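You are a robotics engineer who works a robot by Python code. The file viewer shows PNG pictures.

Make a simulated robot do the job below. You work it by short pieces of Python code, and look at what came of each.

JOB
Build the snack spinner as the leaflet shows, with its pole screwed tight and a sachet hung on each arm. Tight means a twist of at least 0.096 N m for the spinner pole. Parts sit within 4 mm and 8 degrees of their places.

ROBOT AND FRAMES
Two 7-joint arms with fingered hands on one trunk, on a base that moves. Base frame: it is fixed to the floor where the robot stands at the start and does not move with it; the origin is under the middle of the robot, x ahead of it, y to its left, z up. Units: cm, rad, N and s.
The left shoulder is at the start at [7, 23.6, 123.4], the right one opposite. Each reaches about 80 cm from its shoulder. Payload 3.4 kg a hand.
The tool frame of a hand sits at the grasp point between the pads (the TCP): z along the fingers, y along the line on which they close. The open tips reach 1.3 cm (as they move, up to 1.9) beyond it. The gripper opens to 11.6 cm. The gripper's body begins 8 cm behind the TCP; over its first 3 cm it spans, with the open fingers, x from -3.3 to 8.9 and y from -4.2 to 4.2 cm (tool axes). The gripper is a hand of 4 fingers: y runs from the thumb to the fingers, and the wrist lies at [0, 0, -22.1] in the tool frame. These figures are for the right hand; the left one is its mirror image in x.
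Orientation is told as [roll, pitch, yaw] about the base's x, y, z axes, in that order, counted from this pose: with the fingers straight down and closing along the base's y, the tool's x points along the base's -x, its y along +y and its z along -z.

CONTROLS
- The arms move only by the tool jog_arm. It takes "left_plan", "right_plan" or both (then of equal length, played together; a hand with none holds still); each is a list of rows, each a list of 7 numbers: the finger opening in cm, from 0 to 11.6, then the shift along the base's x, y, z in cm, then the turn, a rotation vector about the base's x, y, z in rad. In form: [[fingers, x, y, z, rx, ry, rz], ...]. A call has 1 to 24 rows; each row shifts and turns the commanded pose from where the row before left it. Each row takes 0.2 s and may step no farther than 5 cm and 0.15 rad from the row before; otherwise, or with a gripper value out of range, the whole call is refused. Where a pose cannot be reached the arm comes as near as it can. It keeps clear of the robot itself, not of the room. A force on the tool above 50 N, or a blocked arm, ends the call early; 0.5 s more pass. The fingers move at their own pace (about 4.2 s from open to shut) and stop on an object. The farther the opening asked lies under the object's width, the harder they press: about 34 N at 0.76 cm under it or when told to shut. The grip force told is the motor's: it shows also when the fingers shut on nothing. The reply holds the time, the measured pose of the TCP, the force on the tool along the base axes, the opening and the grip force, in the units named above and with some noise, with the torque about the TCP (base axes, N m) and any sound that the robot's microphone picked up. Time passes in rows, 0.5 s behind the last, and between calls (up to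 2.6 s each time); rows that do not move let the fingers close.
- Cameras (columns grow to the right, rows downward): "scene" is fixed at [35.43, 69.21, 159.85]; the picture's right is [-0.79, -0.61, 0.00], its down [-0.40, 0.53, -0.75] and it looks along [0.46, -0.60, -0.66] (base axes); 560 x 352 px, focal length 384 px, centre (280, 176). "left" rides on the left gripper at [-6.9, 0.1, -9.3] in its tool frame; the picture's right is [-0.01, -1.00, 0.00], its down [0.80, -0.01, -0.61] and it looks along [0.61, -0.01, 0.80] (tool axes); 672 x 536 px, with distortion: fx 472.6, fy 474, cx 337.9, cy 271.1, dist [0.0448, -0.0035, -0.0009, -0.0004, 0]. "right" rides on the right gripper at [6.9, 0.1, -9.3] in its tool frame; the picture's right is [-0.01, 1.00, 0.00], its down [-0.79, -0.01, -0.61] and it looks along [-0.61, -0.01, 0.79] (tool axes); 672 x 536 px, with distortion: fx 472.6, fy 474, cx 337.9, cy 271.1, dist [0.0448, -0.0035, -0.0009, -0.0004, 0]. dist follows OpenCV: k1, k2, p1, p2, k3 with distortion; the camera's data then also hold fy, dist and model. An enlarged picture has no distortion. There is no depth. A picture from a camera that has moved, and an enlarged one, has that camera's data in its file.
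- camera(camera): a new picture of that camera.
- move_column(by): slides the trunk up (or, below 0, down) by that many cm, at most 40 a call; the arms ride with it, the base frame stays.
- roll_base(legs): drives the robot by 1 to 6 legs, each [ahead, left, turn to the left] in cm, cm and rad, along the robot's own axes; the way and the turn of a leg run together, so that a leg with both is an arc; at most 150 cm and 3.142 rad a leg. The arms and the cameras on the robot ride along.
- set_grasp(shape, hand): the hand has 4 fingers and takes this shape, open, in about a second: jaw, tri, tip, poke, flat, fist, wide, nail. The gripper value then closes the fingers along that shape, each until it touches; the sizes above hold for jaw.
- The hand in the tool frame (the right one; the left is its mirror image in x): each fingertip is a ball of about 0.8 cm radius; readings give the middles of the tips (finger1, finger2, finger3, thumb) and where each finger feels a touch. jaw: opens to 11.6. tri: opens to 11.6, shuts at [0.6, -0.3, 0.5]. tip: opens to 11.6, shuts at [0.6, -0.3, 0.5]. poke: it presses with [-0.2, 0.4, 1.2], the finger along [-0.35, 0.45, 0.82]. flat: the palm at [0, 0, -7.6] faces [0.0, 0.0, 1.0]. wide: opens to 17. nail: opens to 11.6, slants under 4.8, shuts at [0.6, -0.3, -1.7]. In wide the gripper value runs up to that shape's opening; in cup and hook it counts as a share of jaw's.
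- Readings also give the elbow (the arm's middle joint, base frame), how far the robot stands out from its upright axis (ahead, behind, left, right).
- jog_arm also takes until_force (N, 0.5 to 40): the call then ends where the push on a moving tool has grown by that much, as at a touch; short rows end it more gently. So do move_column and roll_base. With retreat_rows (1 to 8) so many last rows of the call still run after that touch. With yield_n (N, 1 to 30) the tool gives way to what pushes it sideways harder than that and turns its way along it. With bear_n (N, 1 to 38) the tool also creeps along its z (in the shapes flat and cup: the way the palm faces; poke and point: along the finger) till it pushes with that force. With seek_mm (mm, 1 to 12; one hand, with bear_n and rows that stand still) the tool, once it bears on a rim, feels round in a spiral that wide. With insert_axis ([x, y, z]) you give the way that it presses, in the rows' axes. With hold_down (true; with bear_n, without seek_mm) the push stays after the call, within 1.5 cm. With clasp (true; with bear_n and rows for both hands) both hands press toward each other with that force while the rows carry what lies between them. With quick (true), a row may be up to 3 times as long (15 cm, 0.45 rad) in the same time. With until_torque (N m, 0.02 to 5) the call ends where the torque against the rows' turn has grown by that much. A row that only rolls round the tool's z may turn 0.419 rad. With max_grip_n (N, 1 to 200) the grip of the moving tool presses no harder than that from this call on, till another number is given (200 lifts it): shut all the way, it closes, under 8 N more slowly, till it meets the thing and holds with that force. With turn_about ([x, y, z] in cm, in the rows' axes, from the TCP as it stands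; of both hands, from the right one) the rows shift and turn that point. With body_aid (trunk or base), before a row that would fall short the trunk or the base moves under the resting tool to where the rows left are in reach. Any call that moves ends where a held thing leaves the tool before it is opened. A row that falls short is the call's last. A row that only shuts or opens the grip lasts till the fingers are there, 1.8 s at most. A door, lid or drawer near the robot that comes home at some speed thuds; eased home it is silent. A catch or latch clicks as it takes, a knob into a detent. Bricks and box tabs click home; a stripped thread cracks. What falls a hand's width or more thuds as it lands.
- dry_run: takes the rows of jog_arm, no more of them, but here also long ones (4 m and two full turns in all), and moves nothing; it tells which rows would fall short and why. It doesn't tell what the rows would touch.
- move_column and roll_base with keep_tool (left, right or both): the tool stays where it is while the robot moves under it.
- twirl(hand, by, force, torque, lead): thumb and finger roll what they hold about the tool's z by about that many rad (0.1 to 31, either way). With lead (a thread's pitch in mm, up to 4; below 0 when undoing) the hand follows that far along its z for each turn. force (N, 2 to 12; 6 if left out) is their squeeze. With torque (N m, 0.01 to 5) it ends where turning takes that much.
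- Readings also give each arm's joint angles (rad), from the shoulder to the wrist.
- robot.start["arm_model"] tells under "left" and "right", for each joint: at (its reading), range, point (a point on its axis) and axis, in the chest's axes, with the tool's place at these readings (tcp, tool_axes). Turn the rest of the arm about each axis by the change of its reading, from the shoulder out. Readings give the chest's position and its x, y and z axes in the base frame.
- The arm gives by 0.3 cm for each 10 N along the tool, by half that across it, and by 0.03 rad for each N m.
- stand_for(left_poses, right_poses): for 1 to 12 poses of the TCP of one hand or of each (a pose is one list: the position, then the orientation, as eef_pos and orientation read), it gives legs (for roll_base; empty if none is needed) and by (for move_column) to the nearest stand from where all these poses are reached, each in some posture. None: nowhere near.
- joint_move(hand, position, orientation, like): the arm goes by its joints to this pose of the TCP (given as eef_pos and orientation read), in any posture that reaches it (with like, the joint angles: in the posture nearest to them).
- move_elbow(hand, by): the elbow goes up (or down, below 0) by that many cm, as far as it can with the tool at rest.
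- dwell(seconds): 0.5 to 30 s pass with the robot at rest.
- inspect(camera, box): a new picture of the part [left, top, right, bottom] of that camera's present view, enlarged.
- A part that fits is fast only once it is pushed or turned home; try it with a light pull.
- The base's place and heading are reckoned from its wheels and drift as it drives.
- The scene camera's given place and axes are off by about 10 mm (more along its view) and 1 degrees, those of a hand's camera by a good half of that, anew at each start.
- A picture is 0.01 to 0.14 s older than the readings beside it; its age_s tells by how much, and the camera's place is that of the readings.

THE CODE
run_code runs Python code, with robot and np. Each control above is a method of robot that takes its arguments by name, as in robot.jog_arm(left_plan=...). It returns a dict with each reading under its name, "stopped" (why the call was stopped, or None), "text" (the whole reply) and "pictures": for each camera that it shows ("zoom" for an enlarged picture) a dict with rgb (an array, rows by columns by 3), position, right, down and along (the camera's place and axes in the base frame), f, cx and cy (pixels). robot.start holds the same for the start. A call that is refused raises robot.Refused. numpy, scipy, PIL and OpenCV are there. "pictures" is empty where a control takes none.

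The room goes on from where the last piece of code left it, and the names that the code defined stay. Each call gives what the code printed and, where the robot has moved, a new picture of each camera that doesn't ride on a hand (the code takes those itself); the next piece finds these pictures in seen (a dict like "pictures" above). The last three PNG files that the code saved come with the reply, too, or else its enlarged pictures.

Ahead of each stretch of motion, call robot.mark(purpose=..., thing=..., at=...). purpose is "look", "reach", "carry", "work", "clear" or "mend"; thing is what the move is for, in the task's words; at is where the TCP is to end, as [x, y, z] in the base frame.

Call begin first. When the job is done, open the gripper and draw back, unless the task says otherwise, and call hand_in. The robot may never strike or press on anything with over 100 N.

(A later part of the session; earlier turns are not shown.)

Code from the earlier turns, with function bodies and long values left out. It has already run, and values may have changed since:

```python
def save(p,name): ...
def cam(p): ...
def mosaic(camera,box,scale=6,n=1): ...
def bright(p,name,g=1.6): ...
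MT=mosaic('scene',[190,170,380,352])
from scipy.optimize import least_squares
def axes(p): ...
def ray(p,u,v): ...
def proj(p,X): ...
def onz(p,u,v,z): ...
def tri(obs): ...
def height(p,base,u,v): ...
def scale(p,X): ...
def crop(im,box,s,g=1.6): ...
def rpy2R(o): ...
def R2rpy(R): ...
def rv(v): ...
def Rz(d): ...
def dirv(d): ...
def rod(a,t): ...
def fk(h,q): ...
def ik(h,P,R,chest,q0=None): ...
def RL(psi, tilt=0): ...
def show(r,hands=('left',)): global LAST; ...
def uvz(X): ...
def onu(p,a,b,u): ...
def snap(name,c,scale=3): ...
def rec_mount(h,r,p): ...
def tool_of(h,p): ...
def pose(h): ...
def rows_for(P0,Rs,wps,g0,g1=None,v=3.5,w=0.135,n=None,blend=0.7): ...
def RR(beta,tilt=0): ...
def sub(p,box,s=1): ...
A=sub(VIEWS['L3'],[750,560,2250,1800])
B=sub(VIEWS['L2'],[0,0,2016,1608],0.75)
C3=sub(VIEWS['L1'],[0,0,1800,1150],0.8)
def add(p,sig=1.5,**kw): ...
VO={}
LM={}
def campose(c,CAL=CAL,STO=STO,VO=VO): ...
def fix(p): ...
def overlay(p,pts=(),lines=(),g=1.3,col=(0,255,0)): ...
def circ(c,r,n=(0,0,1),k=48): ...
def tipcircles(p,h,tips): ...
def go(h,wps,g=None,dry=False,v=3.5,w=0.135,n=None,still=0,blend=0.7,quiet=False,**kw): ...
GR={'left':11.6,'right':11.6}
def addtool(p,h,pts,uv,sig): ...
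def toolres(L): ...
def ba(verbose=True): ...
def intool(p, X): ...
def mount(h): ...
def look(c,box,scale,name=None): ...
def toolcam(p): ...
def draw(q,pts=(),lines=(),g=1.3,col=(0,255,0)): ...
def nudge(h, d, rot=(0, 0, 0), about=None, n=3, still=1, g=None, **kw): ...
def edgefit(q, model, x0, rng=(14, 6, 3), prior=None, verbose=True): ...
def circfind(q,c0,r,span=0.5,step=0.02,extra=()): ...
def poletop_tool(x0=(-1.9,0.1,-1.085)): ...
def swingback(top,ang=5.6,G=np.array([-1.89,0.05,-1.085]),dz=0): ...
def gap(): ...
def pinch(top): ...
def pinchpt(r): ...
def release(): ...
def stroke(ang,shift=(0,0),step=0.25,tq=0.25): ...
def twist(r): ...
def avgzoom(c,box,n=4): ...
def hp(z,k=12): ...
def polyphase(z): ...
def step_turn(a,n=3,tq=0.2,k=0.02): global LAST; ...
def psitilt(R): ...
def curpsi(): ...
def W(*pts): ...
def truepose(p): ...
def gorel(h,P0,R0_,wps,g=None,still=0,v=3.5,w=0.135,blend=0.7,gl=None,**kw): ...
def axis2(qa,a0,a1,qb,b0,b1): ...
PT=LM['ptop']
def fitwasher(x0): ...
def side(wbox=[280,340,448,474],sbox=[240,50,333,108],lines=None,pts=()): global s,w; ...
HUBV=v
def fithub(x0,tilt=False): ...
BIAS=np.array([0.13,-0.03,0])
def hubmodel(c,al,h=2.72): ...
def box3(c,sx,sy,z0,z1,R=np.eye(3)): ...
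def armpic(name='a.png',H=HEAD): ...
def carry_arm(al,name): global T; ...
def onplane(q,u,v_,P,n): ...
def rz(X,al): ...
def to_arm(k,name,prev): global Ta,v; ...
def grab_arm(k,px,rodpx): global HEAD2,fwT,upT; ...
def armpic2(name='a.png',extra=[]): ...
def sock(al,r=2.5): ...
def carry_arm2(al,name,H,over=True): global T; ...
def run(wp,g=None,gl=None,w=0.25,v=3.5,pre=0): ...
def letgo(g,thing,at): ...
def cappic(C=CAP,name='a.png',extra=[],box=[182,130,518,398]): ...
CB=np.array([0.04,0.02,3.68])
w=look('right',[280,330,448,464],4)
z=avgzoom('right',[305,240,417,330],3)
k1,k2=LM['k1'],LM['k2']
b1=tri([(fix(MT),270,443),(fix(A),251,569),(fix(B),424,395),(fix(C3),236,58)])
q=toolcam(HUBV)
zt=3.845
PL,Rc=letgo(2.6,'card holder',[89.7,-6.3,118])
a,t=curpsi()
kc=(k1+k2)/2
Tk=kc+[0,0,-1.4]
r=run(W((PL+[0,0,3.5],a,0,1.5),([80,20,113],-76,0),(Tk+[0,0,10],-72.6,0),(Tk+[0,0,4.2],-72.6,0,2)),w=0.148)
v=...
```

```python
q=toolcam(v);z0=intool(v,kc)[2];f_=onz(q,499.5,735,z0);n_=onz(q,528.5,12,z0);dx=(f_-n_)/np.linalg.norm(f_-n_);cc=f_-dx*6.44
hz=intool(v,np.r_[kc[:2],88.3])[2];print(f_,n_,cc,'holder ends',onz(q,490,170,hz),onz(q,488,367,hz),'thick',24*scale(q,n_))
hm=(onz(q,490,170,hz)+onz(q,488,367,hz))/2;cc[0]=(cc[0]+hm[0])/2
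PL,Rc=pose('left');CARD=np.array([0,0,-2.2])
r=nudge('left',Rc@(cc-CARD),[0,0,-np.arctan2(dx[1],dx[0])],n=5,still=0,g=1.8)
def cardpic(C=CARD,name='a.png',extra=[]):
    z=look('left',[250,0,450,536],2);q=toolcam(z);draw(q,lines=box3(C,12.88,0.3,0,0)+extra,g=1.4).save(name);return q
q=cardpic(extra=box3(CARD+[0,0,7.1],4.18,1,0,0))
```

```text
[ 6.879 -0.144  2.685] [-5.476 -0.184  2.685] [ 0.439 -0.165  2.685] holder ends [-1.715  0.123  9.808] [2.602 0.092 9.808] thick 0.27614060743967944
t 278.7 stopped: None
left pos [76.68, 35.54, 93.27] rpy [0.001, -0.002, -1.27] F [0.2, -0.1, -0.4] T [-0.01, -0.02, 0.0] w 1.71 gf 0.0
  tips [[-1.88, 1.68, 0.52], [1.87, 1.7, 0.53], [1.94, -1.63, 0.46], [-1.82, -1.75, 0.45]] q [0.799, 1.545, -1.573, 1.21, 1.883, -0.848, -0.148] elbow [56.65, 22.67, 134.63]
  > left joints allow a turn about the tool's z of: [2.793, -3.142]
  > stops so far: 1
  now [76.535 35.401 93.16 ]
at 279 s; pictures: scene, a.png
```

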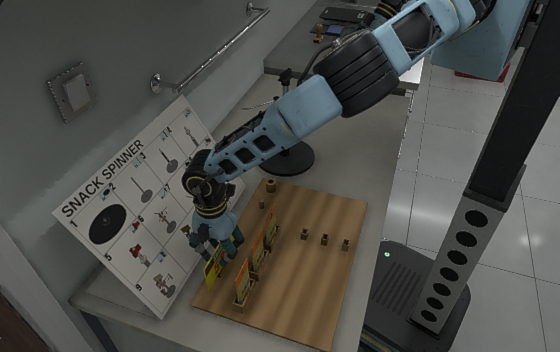

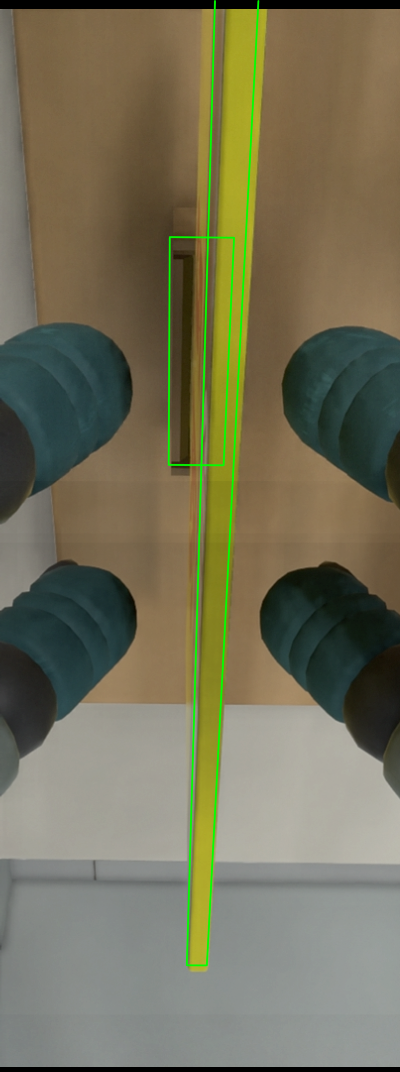

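```python
PL,Rc=pose('left');d=Rc@[0.15,-0.03,0]
r=robot.jog_arm(left_plan=[[1.8,d[0],d[1],0,0,0,0]]+[[0,0,0,0,0,0,0]]*3,max_grip_n=16);GR['left']=0;show(r)
robot.mark(purpose='carry',thing='card',at=[PT[0],PT[1],119.1])
r=robot.jog_arm(left_plan=[[0,0,0,a,0,0,0] for a in (0.5,0.9,1.3,1.6)]);show(r);pose('left');q=cardpic(extra=box3(CARD+[0,0,7.1],12.88,0.3,0,0))
pose('right');w=look('right',[470,190,590,330],4);bright(w,'b.png',1.6)
s=look('scene',[180,200,273,300],6);bright(s,'c.png',1.6)
```

```text
t 280.4 stopped: None
left pos [76.51, 35.48, 93.22] rpy [0.001, -0.002, -1.272] F [-0.5, -0.7, 1.1] T [-0.02, 0.02, 0.03] w 0.01 gf 16.1
  tips [[-1.9, 0.65, 0.51], [1.94, 0.68, 0.41], [1.87, -0.58, 0.4], [-1.99, -0.65, 0.4]] q [0.798, 1.545, -1.573, 1.206, 1.887, -0.846, -0.154] elbow [56.34, 22.67, 134.94]
  > left_mean force: [0.17, 0.03, 0.49]
  > left_touch: [[-1.86, 0.16, 0.53], [1.8, 0.19, 0.38], [1.88, -0.06, 0.32], [-1.79, -0.08, 0.39]]
  > right_mean force: [-0.34, -0.01, -0.11]
  > left joints allow a turn about the tool's z of: [2.793, -3.142]
  > stops so far: 1
t 281.7 stopped: None
left pos [76.49, 35.69, 97.49] rpy [0.001, 0.0, -1.272] F [-0.1, 0.0, -0.3] T [0.0, 0.04, 0.01] w 0.01 gf 15.7
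  tips [[-1.9, 0.65, 0.51], [1.94, 0.68, 0.41], [1.87, -0.58, 0.4], [-1.99, -0.65, 0.4]] q [0.836, 1.653, -1.508, 1.318, 1.831, -0.939, -0.11] elbow [54.34, 23.05, 137.12]
  > left_touch: [[-1.98, 0.23, 0.52], [1.86, 0.2, 0.47], [1.86, -0.12, 0.42], [-1.81, -0.1, 0.35]]
  > left joints allow a turn about the tool's z of: [2.793, -2.967]
  > stops so far: 1
at 282 s; pictures: scene, a.png, b.png, c.png
```

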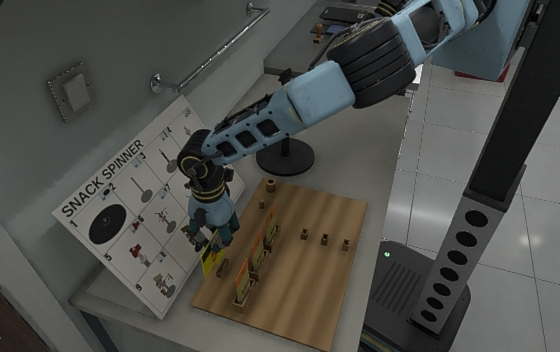

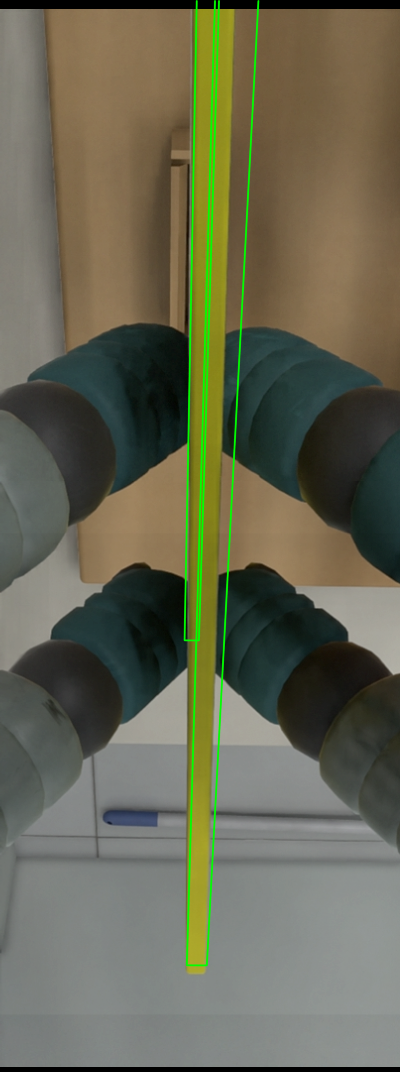

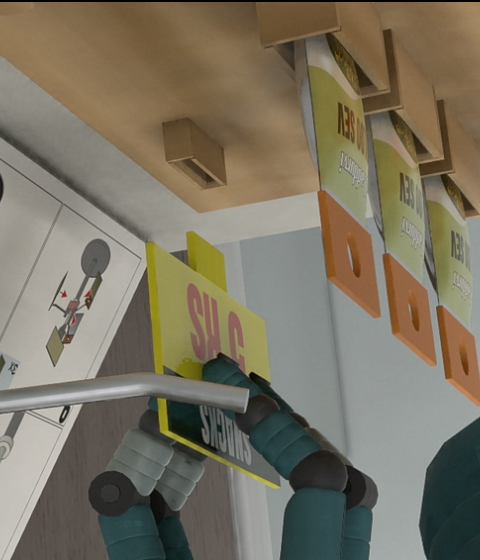

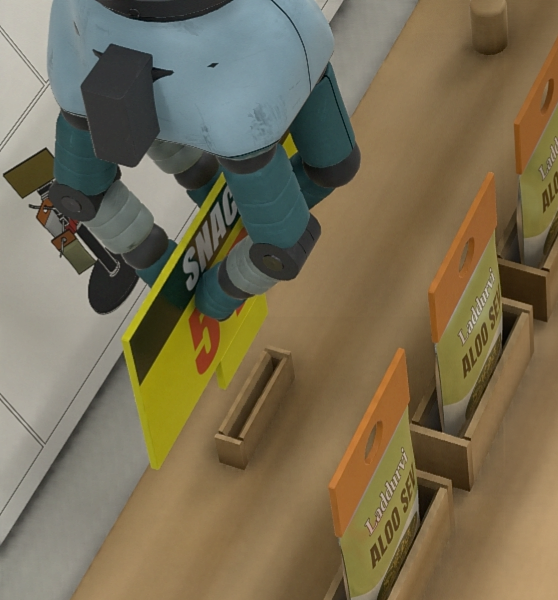

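```python
PL,Rc=pose('left');a,t=curpsi();TAB=np.array([0.08,0.06,6.5]);SL=np.r_[PT[:2],114.2];R=RL(-86.5);T=SL+BIAS+[0,0,0.55]-R@TAB
r=run(W((PL+[0.5,-3,10],a,0),([81,14,117],-80,0),(T+[-2.5,6,0.35],-86.5,0,2.5),(T,-86.5,0,1.3)),w=0.148)
q=cardpic(extra=box3(TAB+[0,0,0.55],4.18,1,0,0))
side([280,330,448,536],[230,40,343,128],lines=box3(SL,3.6,.3,0,2.2,Rz(-86)))
```

```text
22 every row is in reach
left fingertips at the last pose, as now bent (base frame): [[90.5, -8.2, 120.7], [90.2, -4.4, 120.8], [88.9, -4.5, 120.9], [89.2, -8.2, 120.8]]
t 286.7 stopped: None
left pos [89.56, -6.44, 121.25] rpy [-0.005, 0.002, -1.509] F [-0.3, -0.3, 0.1] T [0.01, 0.0, 0.05] w 0.01 gf 15.7
  tips [[-1.9, 0.65, 0.51], [1.94, 0.68, 0.41], [1.87, -0.58, 0.4], [-1.99, -0.65, 0.4]] q [1.346, 0.972, -1.129, 1.995, 1.56, -1.857, 1.061] elbow [71.01, 16.55, 135.18]
  > left_touch: [[-1.88, 0.22, 0.53], [1.89, 0.24, 0.43], [1.9, -0.11, 0.39], [-1.91, -0.16, 0.41]]
  > left joints allow a turn about the tool's z of: [4.014, -1.92]
  > stops so far: 1
[ 89.657  -6.426 121.245] [ 89.795  -6.275 121.25 ]
at 287 s; pictures: scene, a.png, b.png, c.png
```

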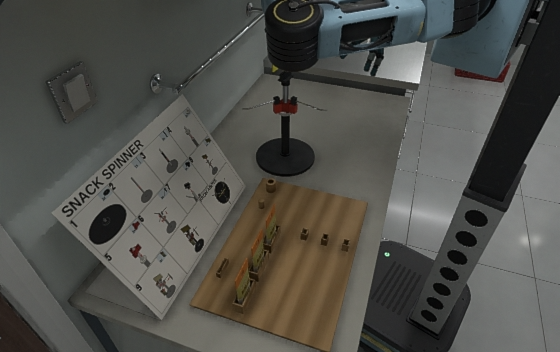

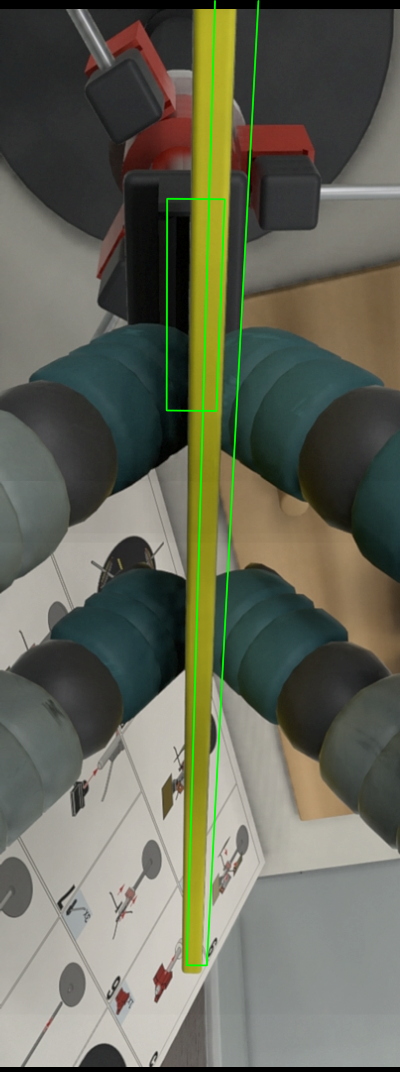

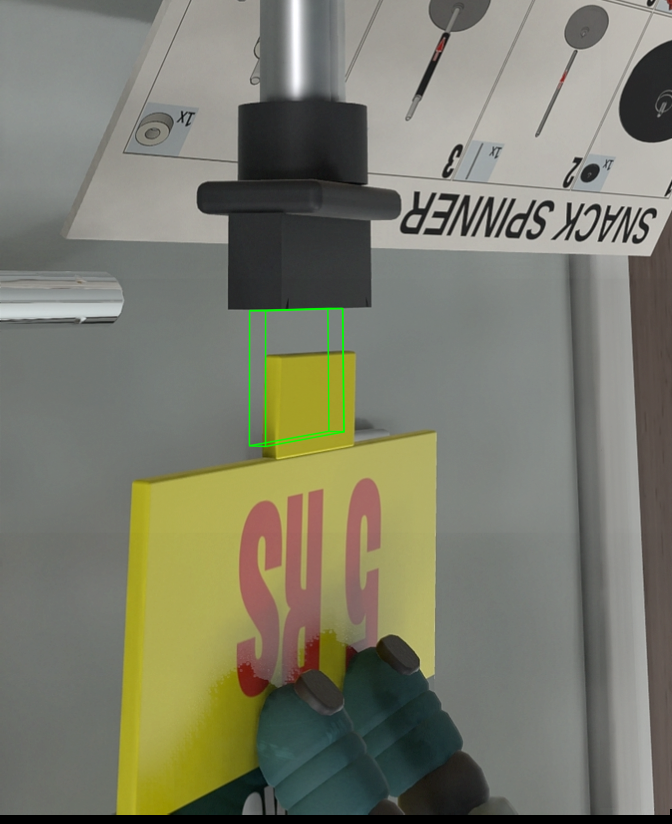

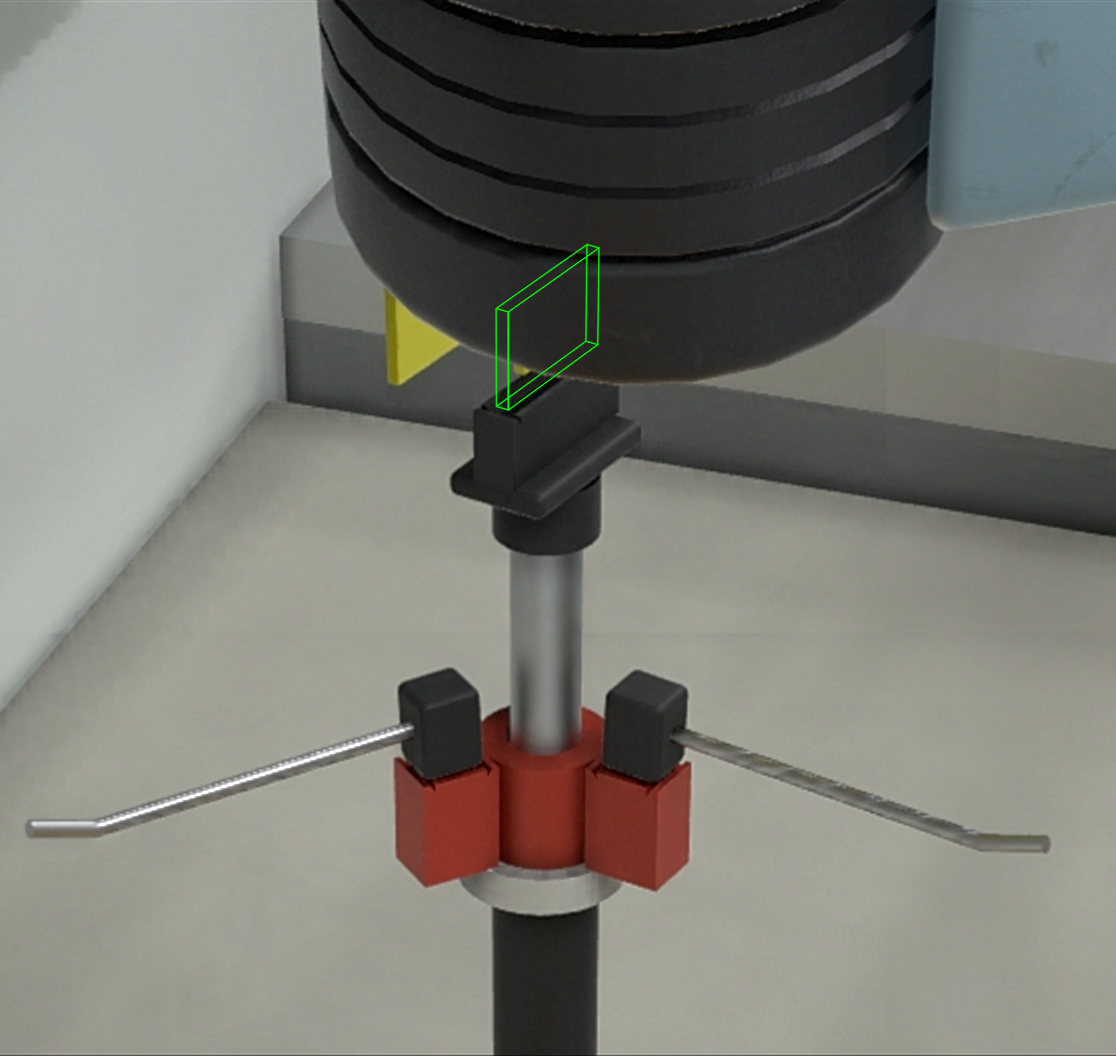

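```python
PL,Rc=pose('left')
r=nudge('left',[0.26,0.08,-0.5],[0,-0.03,0],about=Rc@TAB,n=3,still=1)
q=cardpic(extra=box3(TAB+[0.08,0,0.25],4.18,1,0,0))
side([280,330,448,536],[240,55,333,113],lines=box3(SL,3.35,.3,0.25,1.9,Rz(-86)))
```

```text
t 288.5 stopped: None
left pos [89.78, -6.41, 120.81] rpy [0.021, -0.003, -1.513] F [-0.3, 0.6, 0.0] T [0.02, 0.0, 0.03] w 0.01 gf 16.0
  tips [[-1.9, 0.65, 0.51], [1.94, 0.68, 0.41], [1.87, -0.58, 0.4], [-1.99, -0.65, 0.4]] q [1.33, 0.995, -1.129, 2.023, 1.536, -1.826, 1.056] elbow [70.77, 16.68, 134.68]
  > left_touch: [[-1.9, 0.15, 0.46], [1.89, 0.14, 0.41], [1.94, -0.09, 0.38], [-1.89, -0.09, 0.38]]
  > left joints allow a turn about the tool's z of: [4.014, -1.92]
  > stops so far: 1
  now [ 89.74   -6.274 120.783]
at 289 s; pictures: scene, a.png, b.png, c.png
```

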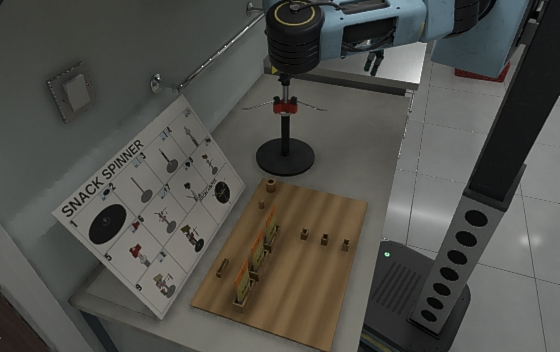

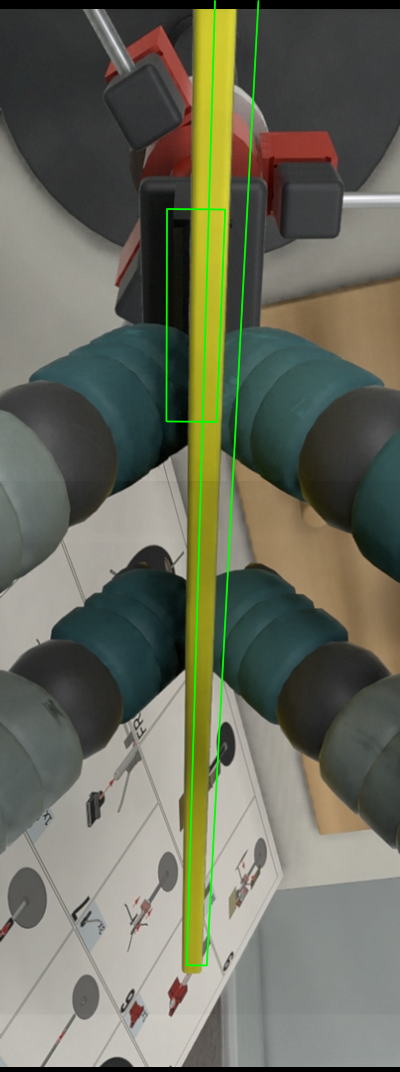

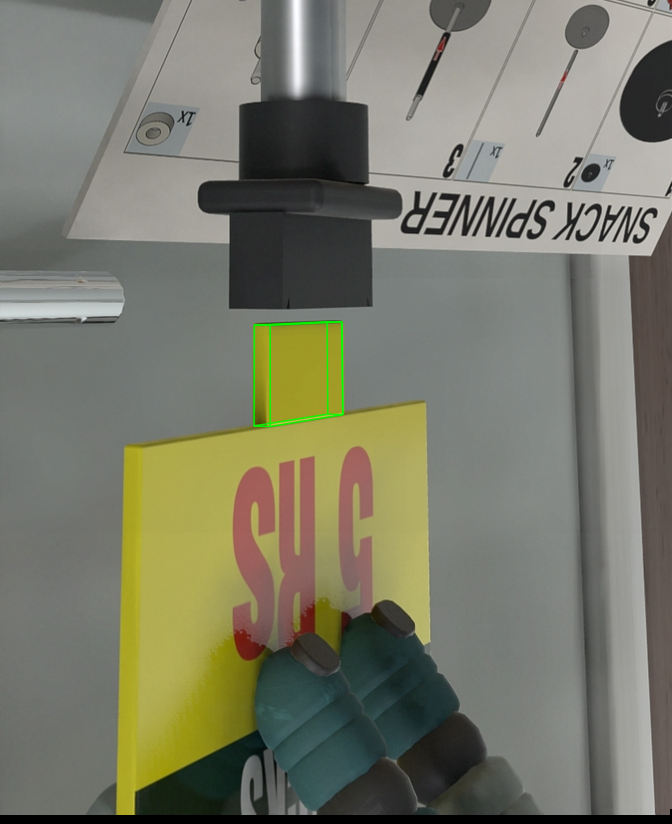

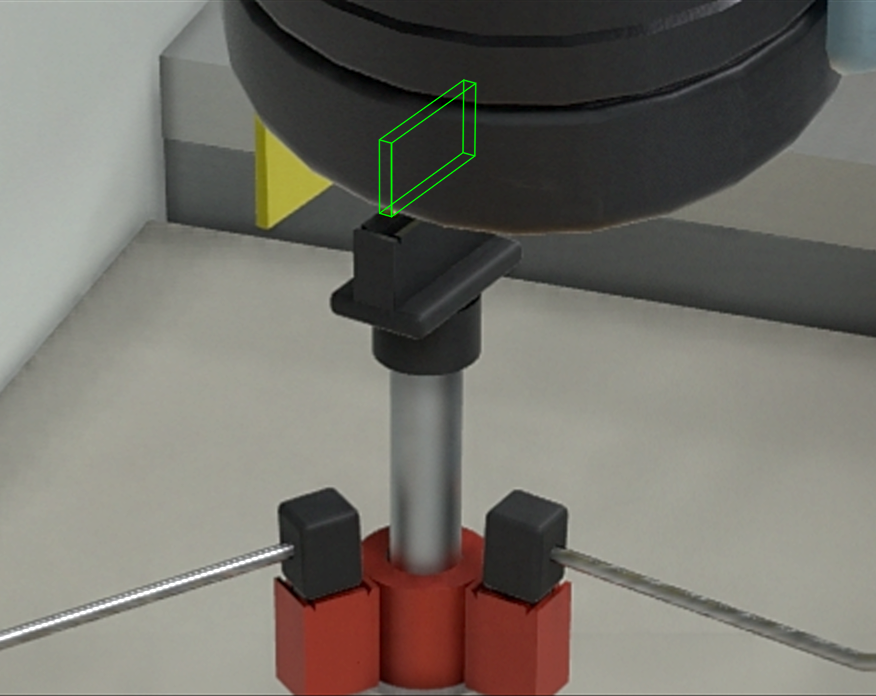

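```python
r=robot.jog_arm(left_plan=[[0,-0.03,0,-0.15,0,0,0]]+[[0,0,0,-0.2,0,0,0]]*7+[[0,0,0,-0.12,0,0,0]]*7,until_force=6);show(r);print(pose('left')[0])
q=cardpic();side([280,330,448,536],[240,55,333,113],lines=[])
```

```text
t 291.9 stopped: stopped in row 15 (left hand): the force on the tool changed by as much as was asked; the commanded pose now lies on the row's line, as far along as the tool got
left pos [89.95, -6.23, 118.9] rpy [0.022, -0.003, -1.513] F [-0.2, 0.4, 0.2] T [0.01, 0.0, -0.01] w 0.01 gf 16.0
  tips [[-1.9, 0.65, 0.51], [1.94, 0.68, 0.41], [1.87, -0.58, 0.4], [-1.99, -0.65, 0.4]] q [1.293, 1.004, -1.145, 2.028, 1.499, -1.789, 1.045] elbow [70.63, 17.03, 134.38]
  > left_touch: [[-1.87, 0.19, 0.34], [1.9, 0.15, 0.39], [2.0, -0.08, 0.39], [-1.89, -0.13, 0.44]]
  > left joints allow a turn about the tool's z of: [4.014, -1.92]
  > stops so far: 1
  > stopped in row 15 (left hand): the force on the tool changed by as much as was asked; the commanded pose now lies on the row's line, as far along as the tool got
[ 89.82   -6.236 118.875]
at 292 s; pictures: scene, a.png, b.png, c.png
```

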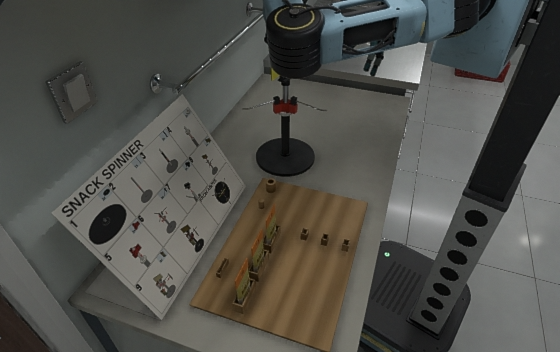

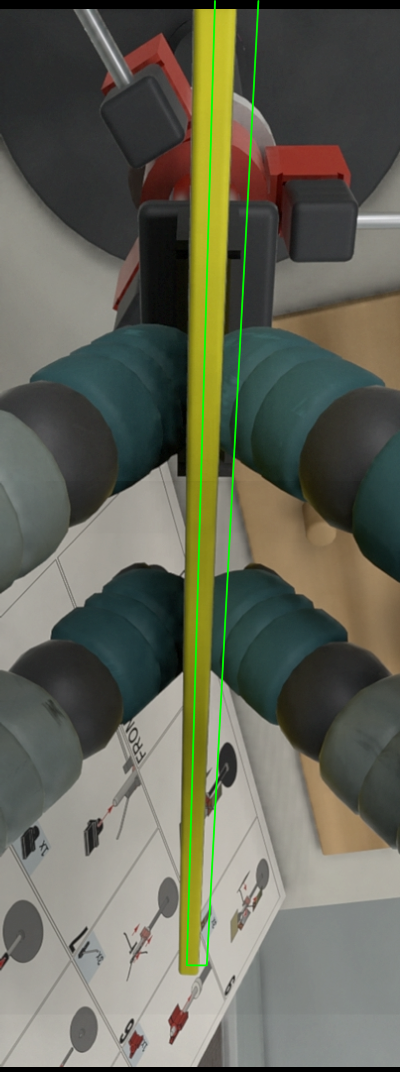

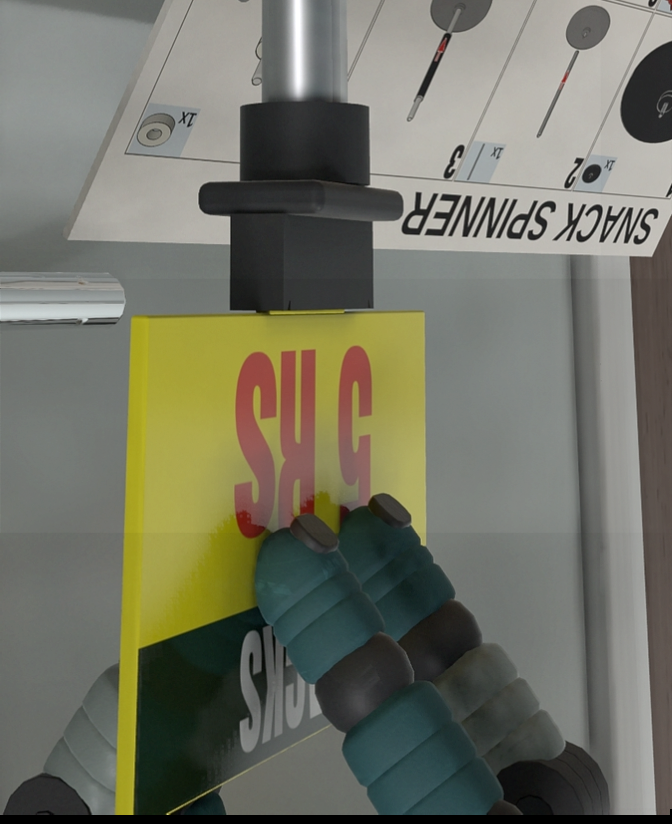

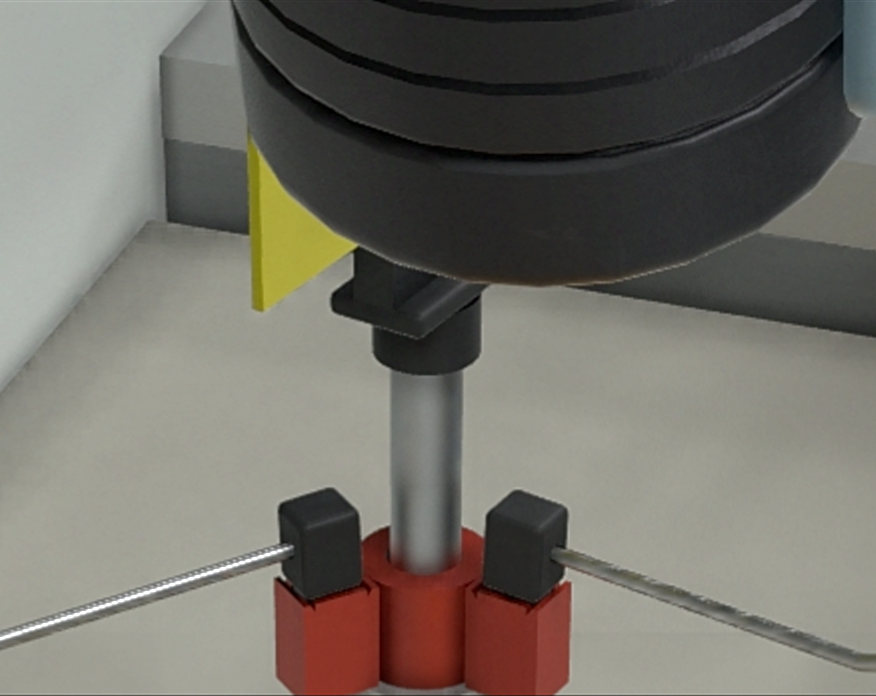

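```python
PL,Rc=letgo(3.0,'card',[89,5,121]);a,t=curpsi()
def sach(i):
    A_,B_=LM['s%da'%i],LM['s%db'%i];return (A_+B_)/2,np.degrees(np.arctan2(*(A_-B_)[1::-1])),np.linalg.norm(A_-B_)
print([sach(i) for i in (1,2,3)])
sc,sa,_=sach(3);Rs=RL(sa,20);MID=np.array([0,0,0.45]);Ts=sc+[0,0,-1.4]-Rs@MID
robot.mark(purpose='reach',thing='first sachet',at=Ts.tolist())
r=run(W((PL+11.5*dirv(94)+[0,0,2],a,0,2.5),([76,25,113],-77,12),(Ts+[0,0,9],sa,20),(Ts+[0,0,4.2],sa,20,2)),w=0.148,g=2.4,gl=(3.0,8))
if r:
    v=look('left',[150,0,550,536],2);overlay(v,pts=[LM[k] for k in LM if k[0]=='s' and len(k)==3],g=1.4).save('a.png')
    side([170,210,560,536],[230,30,343,128],lines=[])
```

```text
t 293.1 stopped: None
left pos [89.68, -6.17, 118.75] rpy [0.023, -0.006, -1.513] F [0.9, 0.3, -0.3] T [-0.03, 0.01, 0.0] w 2.99 gf 0.1
  tips [[-1.92, 2.29, 0.51], [1.82, 2.25, 0.39], [1.8, -2.29, 0.37], [-1.94, -2.32, 0.48]] q [1.29, 1.007, -1.145, 2.033, 1.499, -1.787, 1.047] elbow [70.33, 17.37, 134.42]
  > left_mean force: [-0.19, 0.34, 0.16]
  > right_mean force: [0.08, -0.14, -0.25]
  > left joints allow a turn about the tool's z of: [4.014, -1.92]
  > stops so far: 1
[(array([72.806, 22.439, 97.249]), np.float64(-72.9294790708616), np.float64(5.444593289642608)), (array([70.45 , 30.022, 97.282]), np.float64(-73.1650727850107), np.float64(5.470292440969827)), (array([68.099, 37.61 , 97.278]), np.float64(-72.70763916019375), np.float64(5.494378585474431))]
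21 every row is in reach
left fingertips at the last pose, as now bent (base frame): [[70.8, 36.6, 99.4], [69.8, 40.0, 100.8], [65.4, 38.6, 100.8], [66.4, 35.2, 99.4]]
t 298.3 stopped: None
left pos [68.06, 37.36, 100.62] rpy [0.004, 0.348, -1.272] F [0.5, 0.0, 0.6] T [-0.01, -0.01, -0.01] w 2.24 gf 0.1
  tips [[-1.9, 2.03, 0.47], [1.93, 2.05, 0.5], [1.93, -1.98, 0.47], [-1.81, -2.0, 0.53]] q [0.967, 1.918, -1.698, 1.744, 1.239, -0.923, 0.354] elbow [48.04, 22.5, 141.5]
  > left joints allow a turn about the tool's z of: [3.316, -2.618]
  > stops so far: 1
[ 68.118  37.365 100.472] [ 68.145  37.463 100.501]
at 298 s; pictures: scene, a.png, b.png, c.png
```

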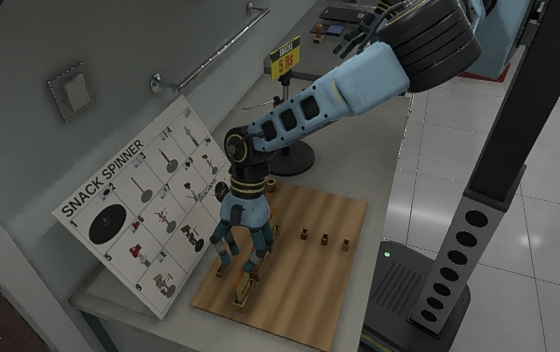

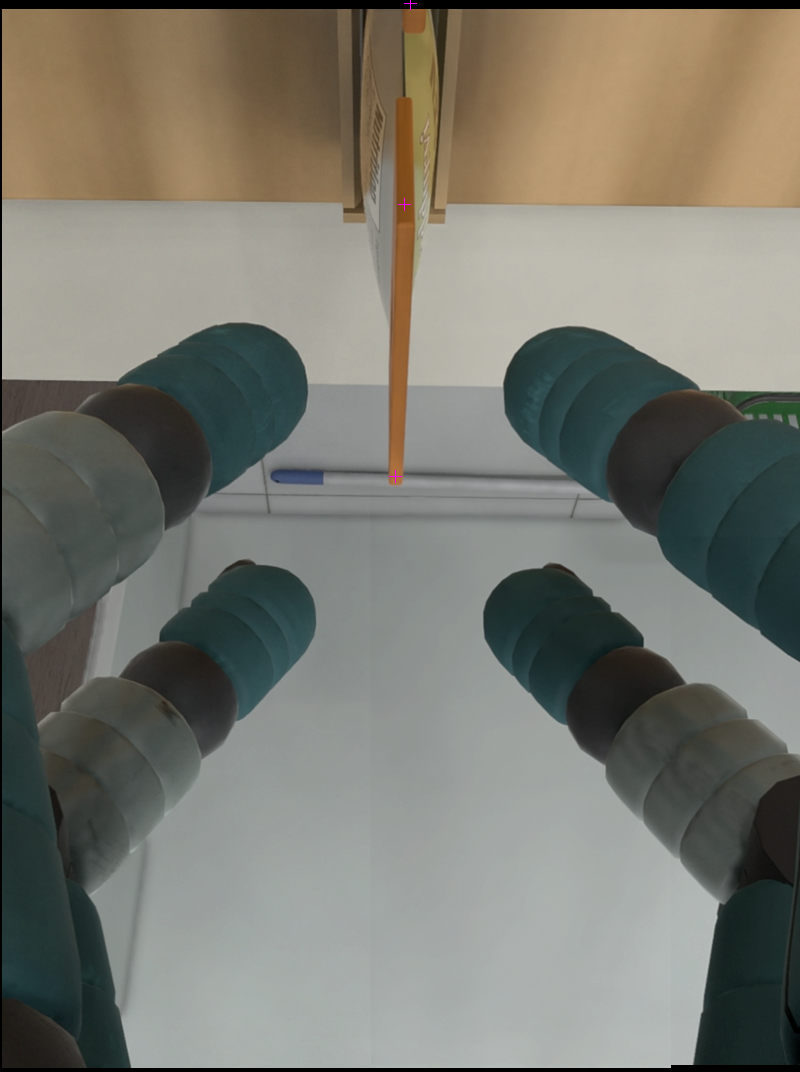

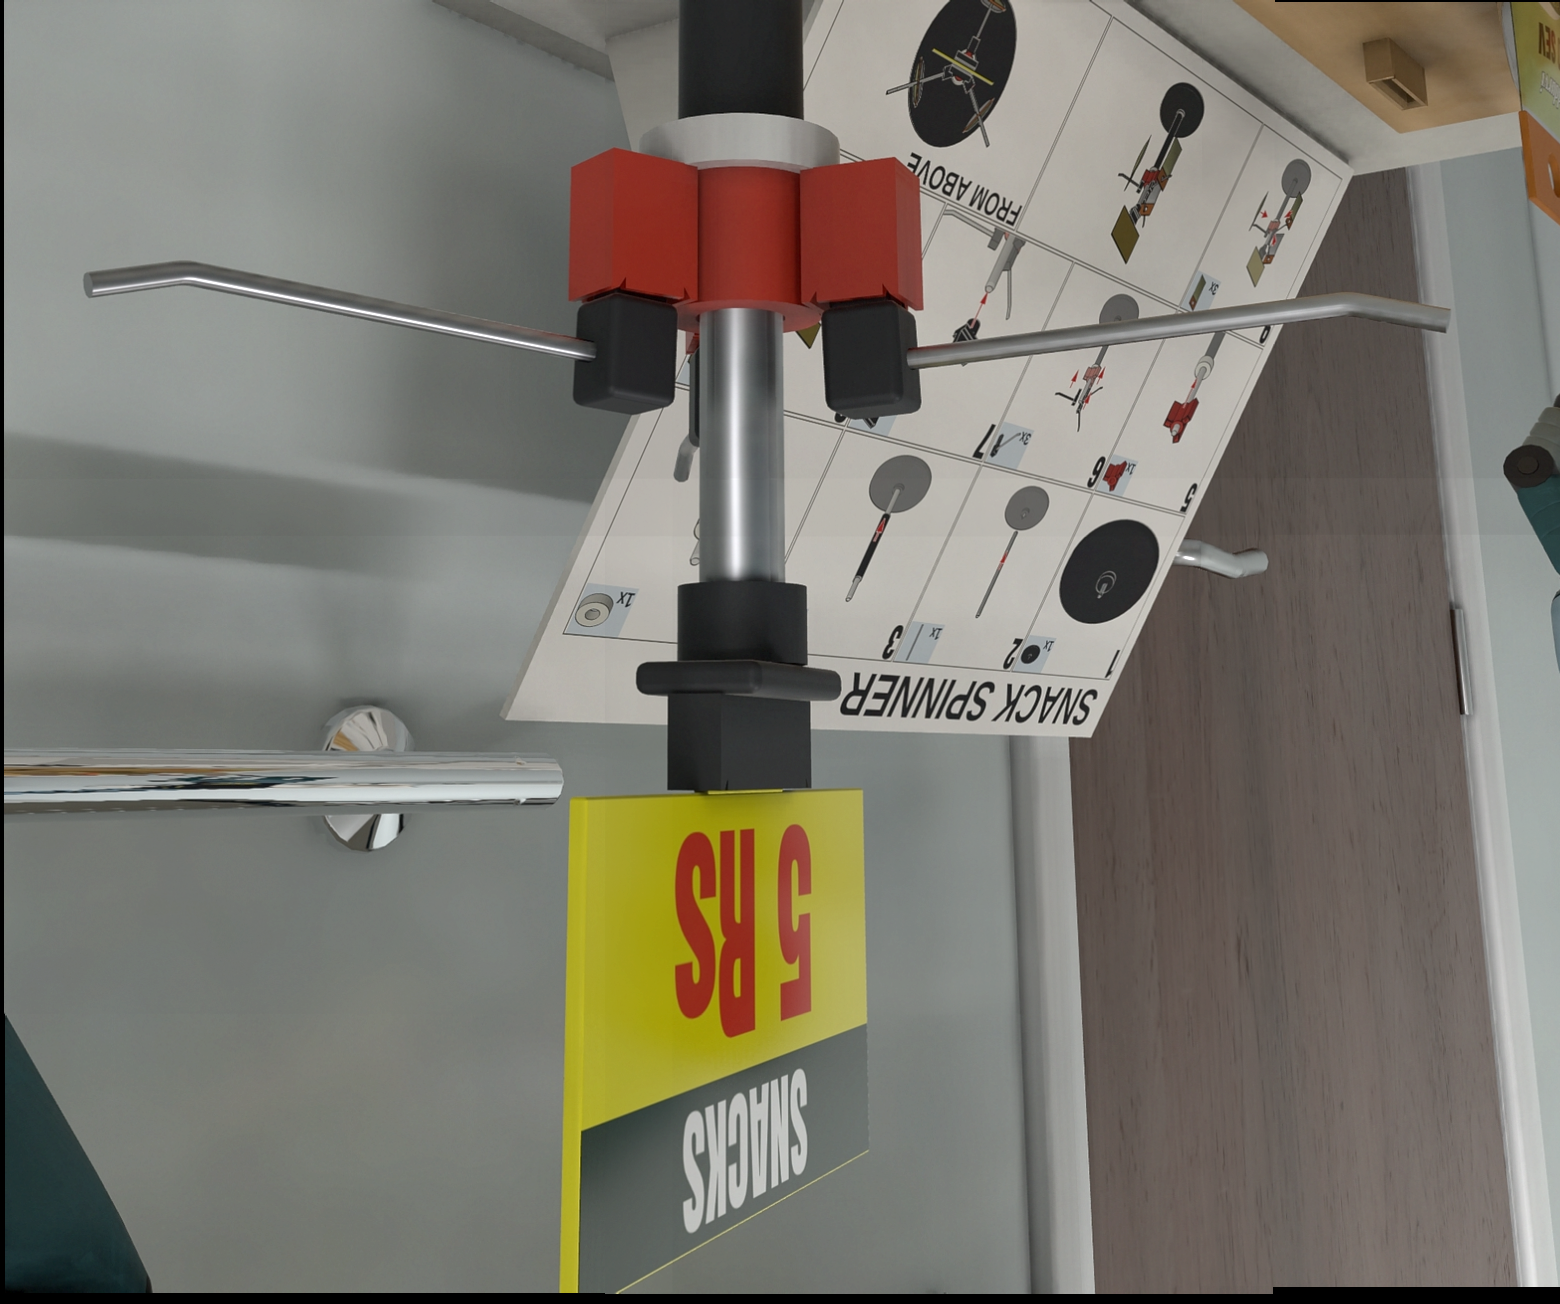

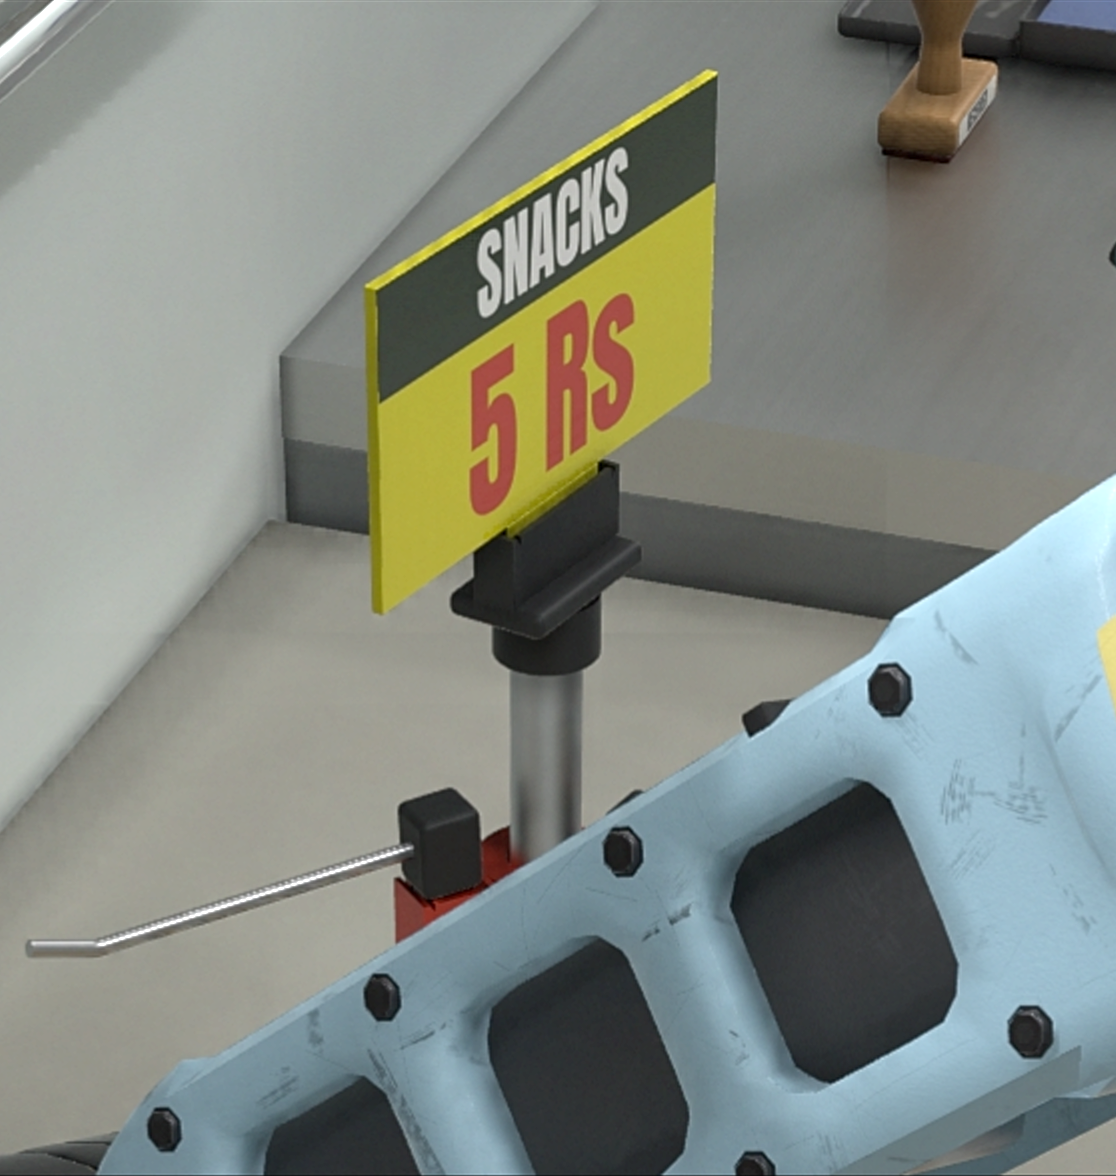

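```python
def refine(p,obs):
    c=cam(p)
    def f(x):
        P,R=campose(c,VO={c['name']:x});res=[]
        for X,uv in obs:
            Y=(np.array(X)-P)@R;res+=list((Y[:2]/Y[2]*c['f']+[c['cx'],c['cy']]-uv)/1.5)
        return np.r_[res,x/([.1]*3+[.003]*3)]
    o=least_squares(f,np.zeros(6));VO[c['name']]=o.x;print('refine',o.x,o.fun[:-6].round(1));return fix(p)
fw=refine(w,[(LM['lA'],(886,94)),(LM['lC'],(987,146)),(PT,(742,663))]);fs=fix(s)
def polar(X): d=X-PT;return [round(float(np.degrees(np.arctan2(d[1],d[0]))),1),round(float(np.hypot(d[0],d[1])),2),round(float(X[2]),2)]
TIP={}
for k,pw,ps in [(0,(1447,321),(1046,964)),(1,(682,476),(30,948)),(2,(88,285),(560,548))]:
    X,e=tri([(fw,*pw),(fs,*ps)]);TIP[k]=X;print(k,X,e,polar(X))
print('bend',polar(tri([(fw,1345,304),(fs,980,962)])[0]),'root',polar(tri([(fw,912,358),(fs,678,857)])[0]))
def fithdr(q,h0,th0,obs,sig=(.25,.3,.25,.02,.03)):
    # hole centre in the tool frame; header axes: e (toward tool +x), up
    def fr(x):
        R=rv([0,0,x[4]])@rv([0,x[3],0]);return R@[1,0,0],R@[0,0,-1]
    def f(x):
        e,u=fr(x);return np.r_[np.concatenate([(proj(q,x[:3]+a*e+b*u)[0]-p)/1.5 for (a,b),p in obs]),(x-np.r_[h0,th0,0])/sig]
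    o=least_squares(f,np.r_[h0,th0,0]);print('hdr',o.x,o.fun.round(1));return o.x
def hdrlines(x):
    R=rv([0,0,x[4]])@rv([0,x[3],0]);return box3(x[:3],5.5,0.25,-1.4,1.4,R)
q=toolcam(v);h0=intool(v,sc-[0,0,1.4]);u_=Rs.T@[0,0,1];th0=np.arctan2(-u_[0],-u_[2])
x=fithdr(q,h0,th0,[((-2.75,1.4),(405,222)),((2.75,1.4),(395.5,485)),((-2.75,-1.4),(404.5,98))]);print(h0)
PL,Rc=pose('left')
r=nudge('left',Rc@(x[:3]-MID),n=5,still=0,g=1.6)
v=look('left',[250,100,450,500],2);q=toolcam(v);draw(q,lines=hdrlines(np.r_[MID,th0,0])).save('a.png')
s=look('scene',[200,240,293,315],6);bright(s,'c.png',1.6)
```

```text
refine [-0.007  0.009 -0.021  0.001  0.    -0.   ] [-0.2 -0.2  0.1  0.4  0.1 -0.1]
0 [ 77.195  -7.07  106.711] [0.005, 0.005] [-175.9, 12.56, 106.71]
1 [ 95.143   5.2   106.694] [0.005, 0.005] [64.5, 12.59, 106.69]
2 [ 96.828 -16.531 106.647] [0.02, 0.02] [-55.6, 12.57, 106.65]
bend [-175.9, 11.01, 106.27] root [-176.2, 3.44, 106.52]
hdr [-1.02   0.018  4.575 -0.332  0.   ] [ 0.7  0.4 -0.1  0.1 -0.6 -0.5  1.3 -0.1  0.7  0.9  0. ]
[-1.336  0.046  4.402]
t 299.8 stopped: None
left pos [68.14, 37.91, 96.43] rpy [0.002, 0.348, -1.272] F [0.3, 0.6, -0.3] T [-0.02, 0.03, -0.03] w 1.53 gf 0.1
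  tips [[-1.85, 1.6, 0.35], [1.89, 1.62, 0.38], [1.91, -1.43, 0.52], [-1.95, -1.52, 0.53]] q [0.927, 1.805, -1.772, 1.635, 1.222, -0.817, 0.407] elbow [50.66, 22.86, 139.25]
  > left joints allow a turn about the tool's z of: [3.316, -2.618]
  > stops so far: 1
  now [68.093 37.741 96.309]
at 300 s; pictures: scene, a.png, c.png
```

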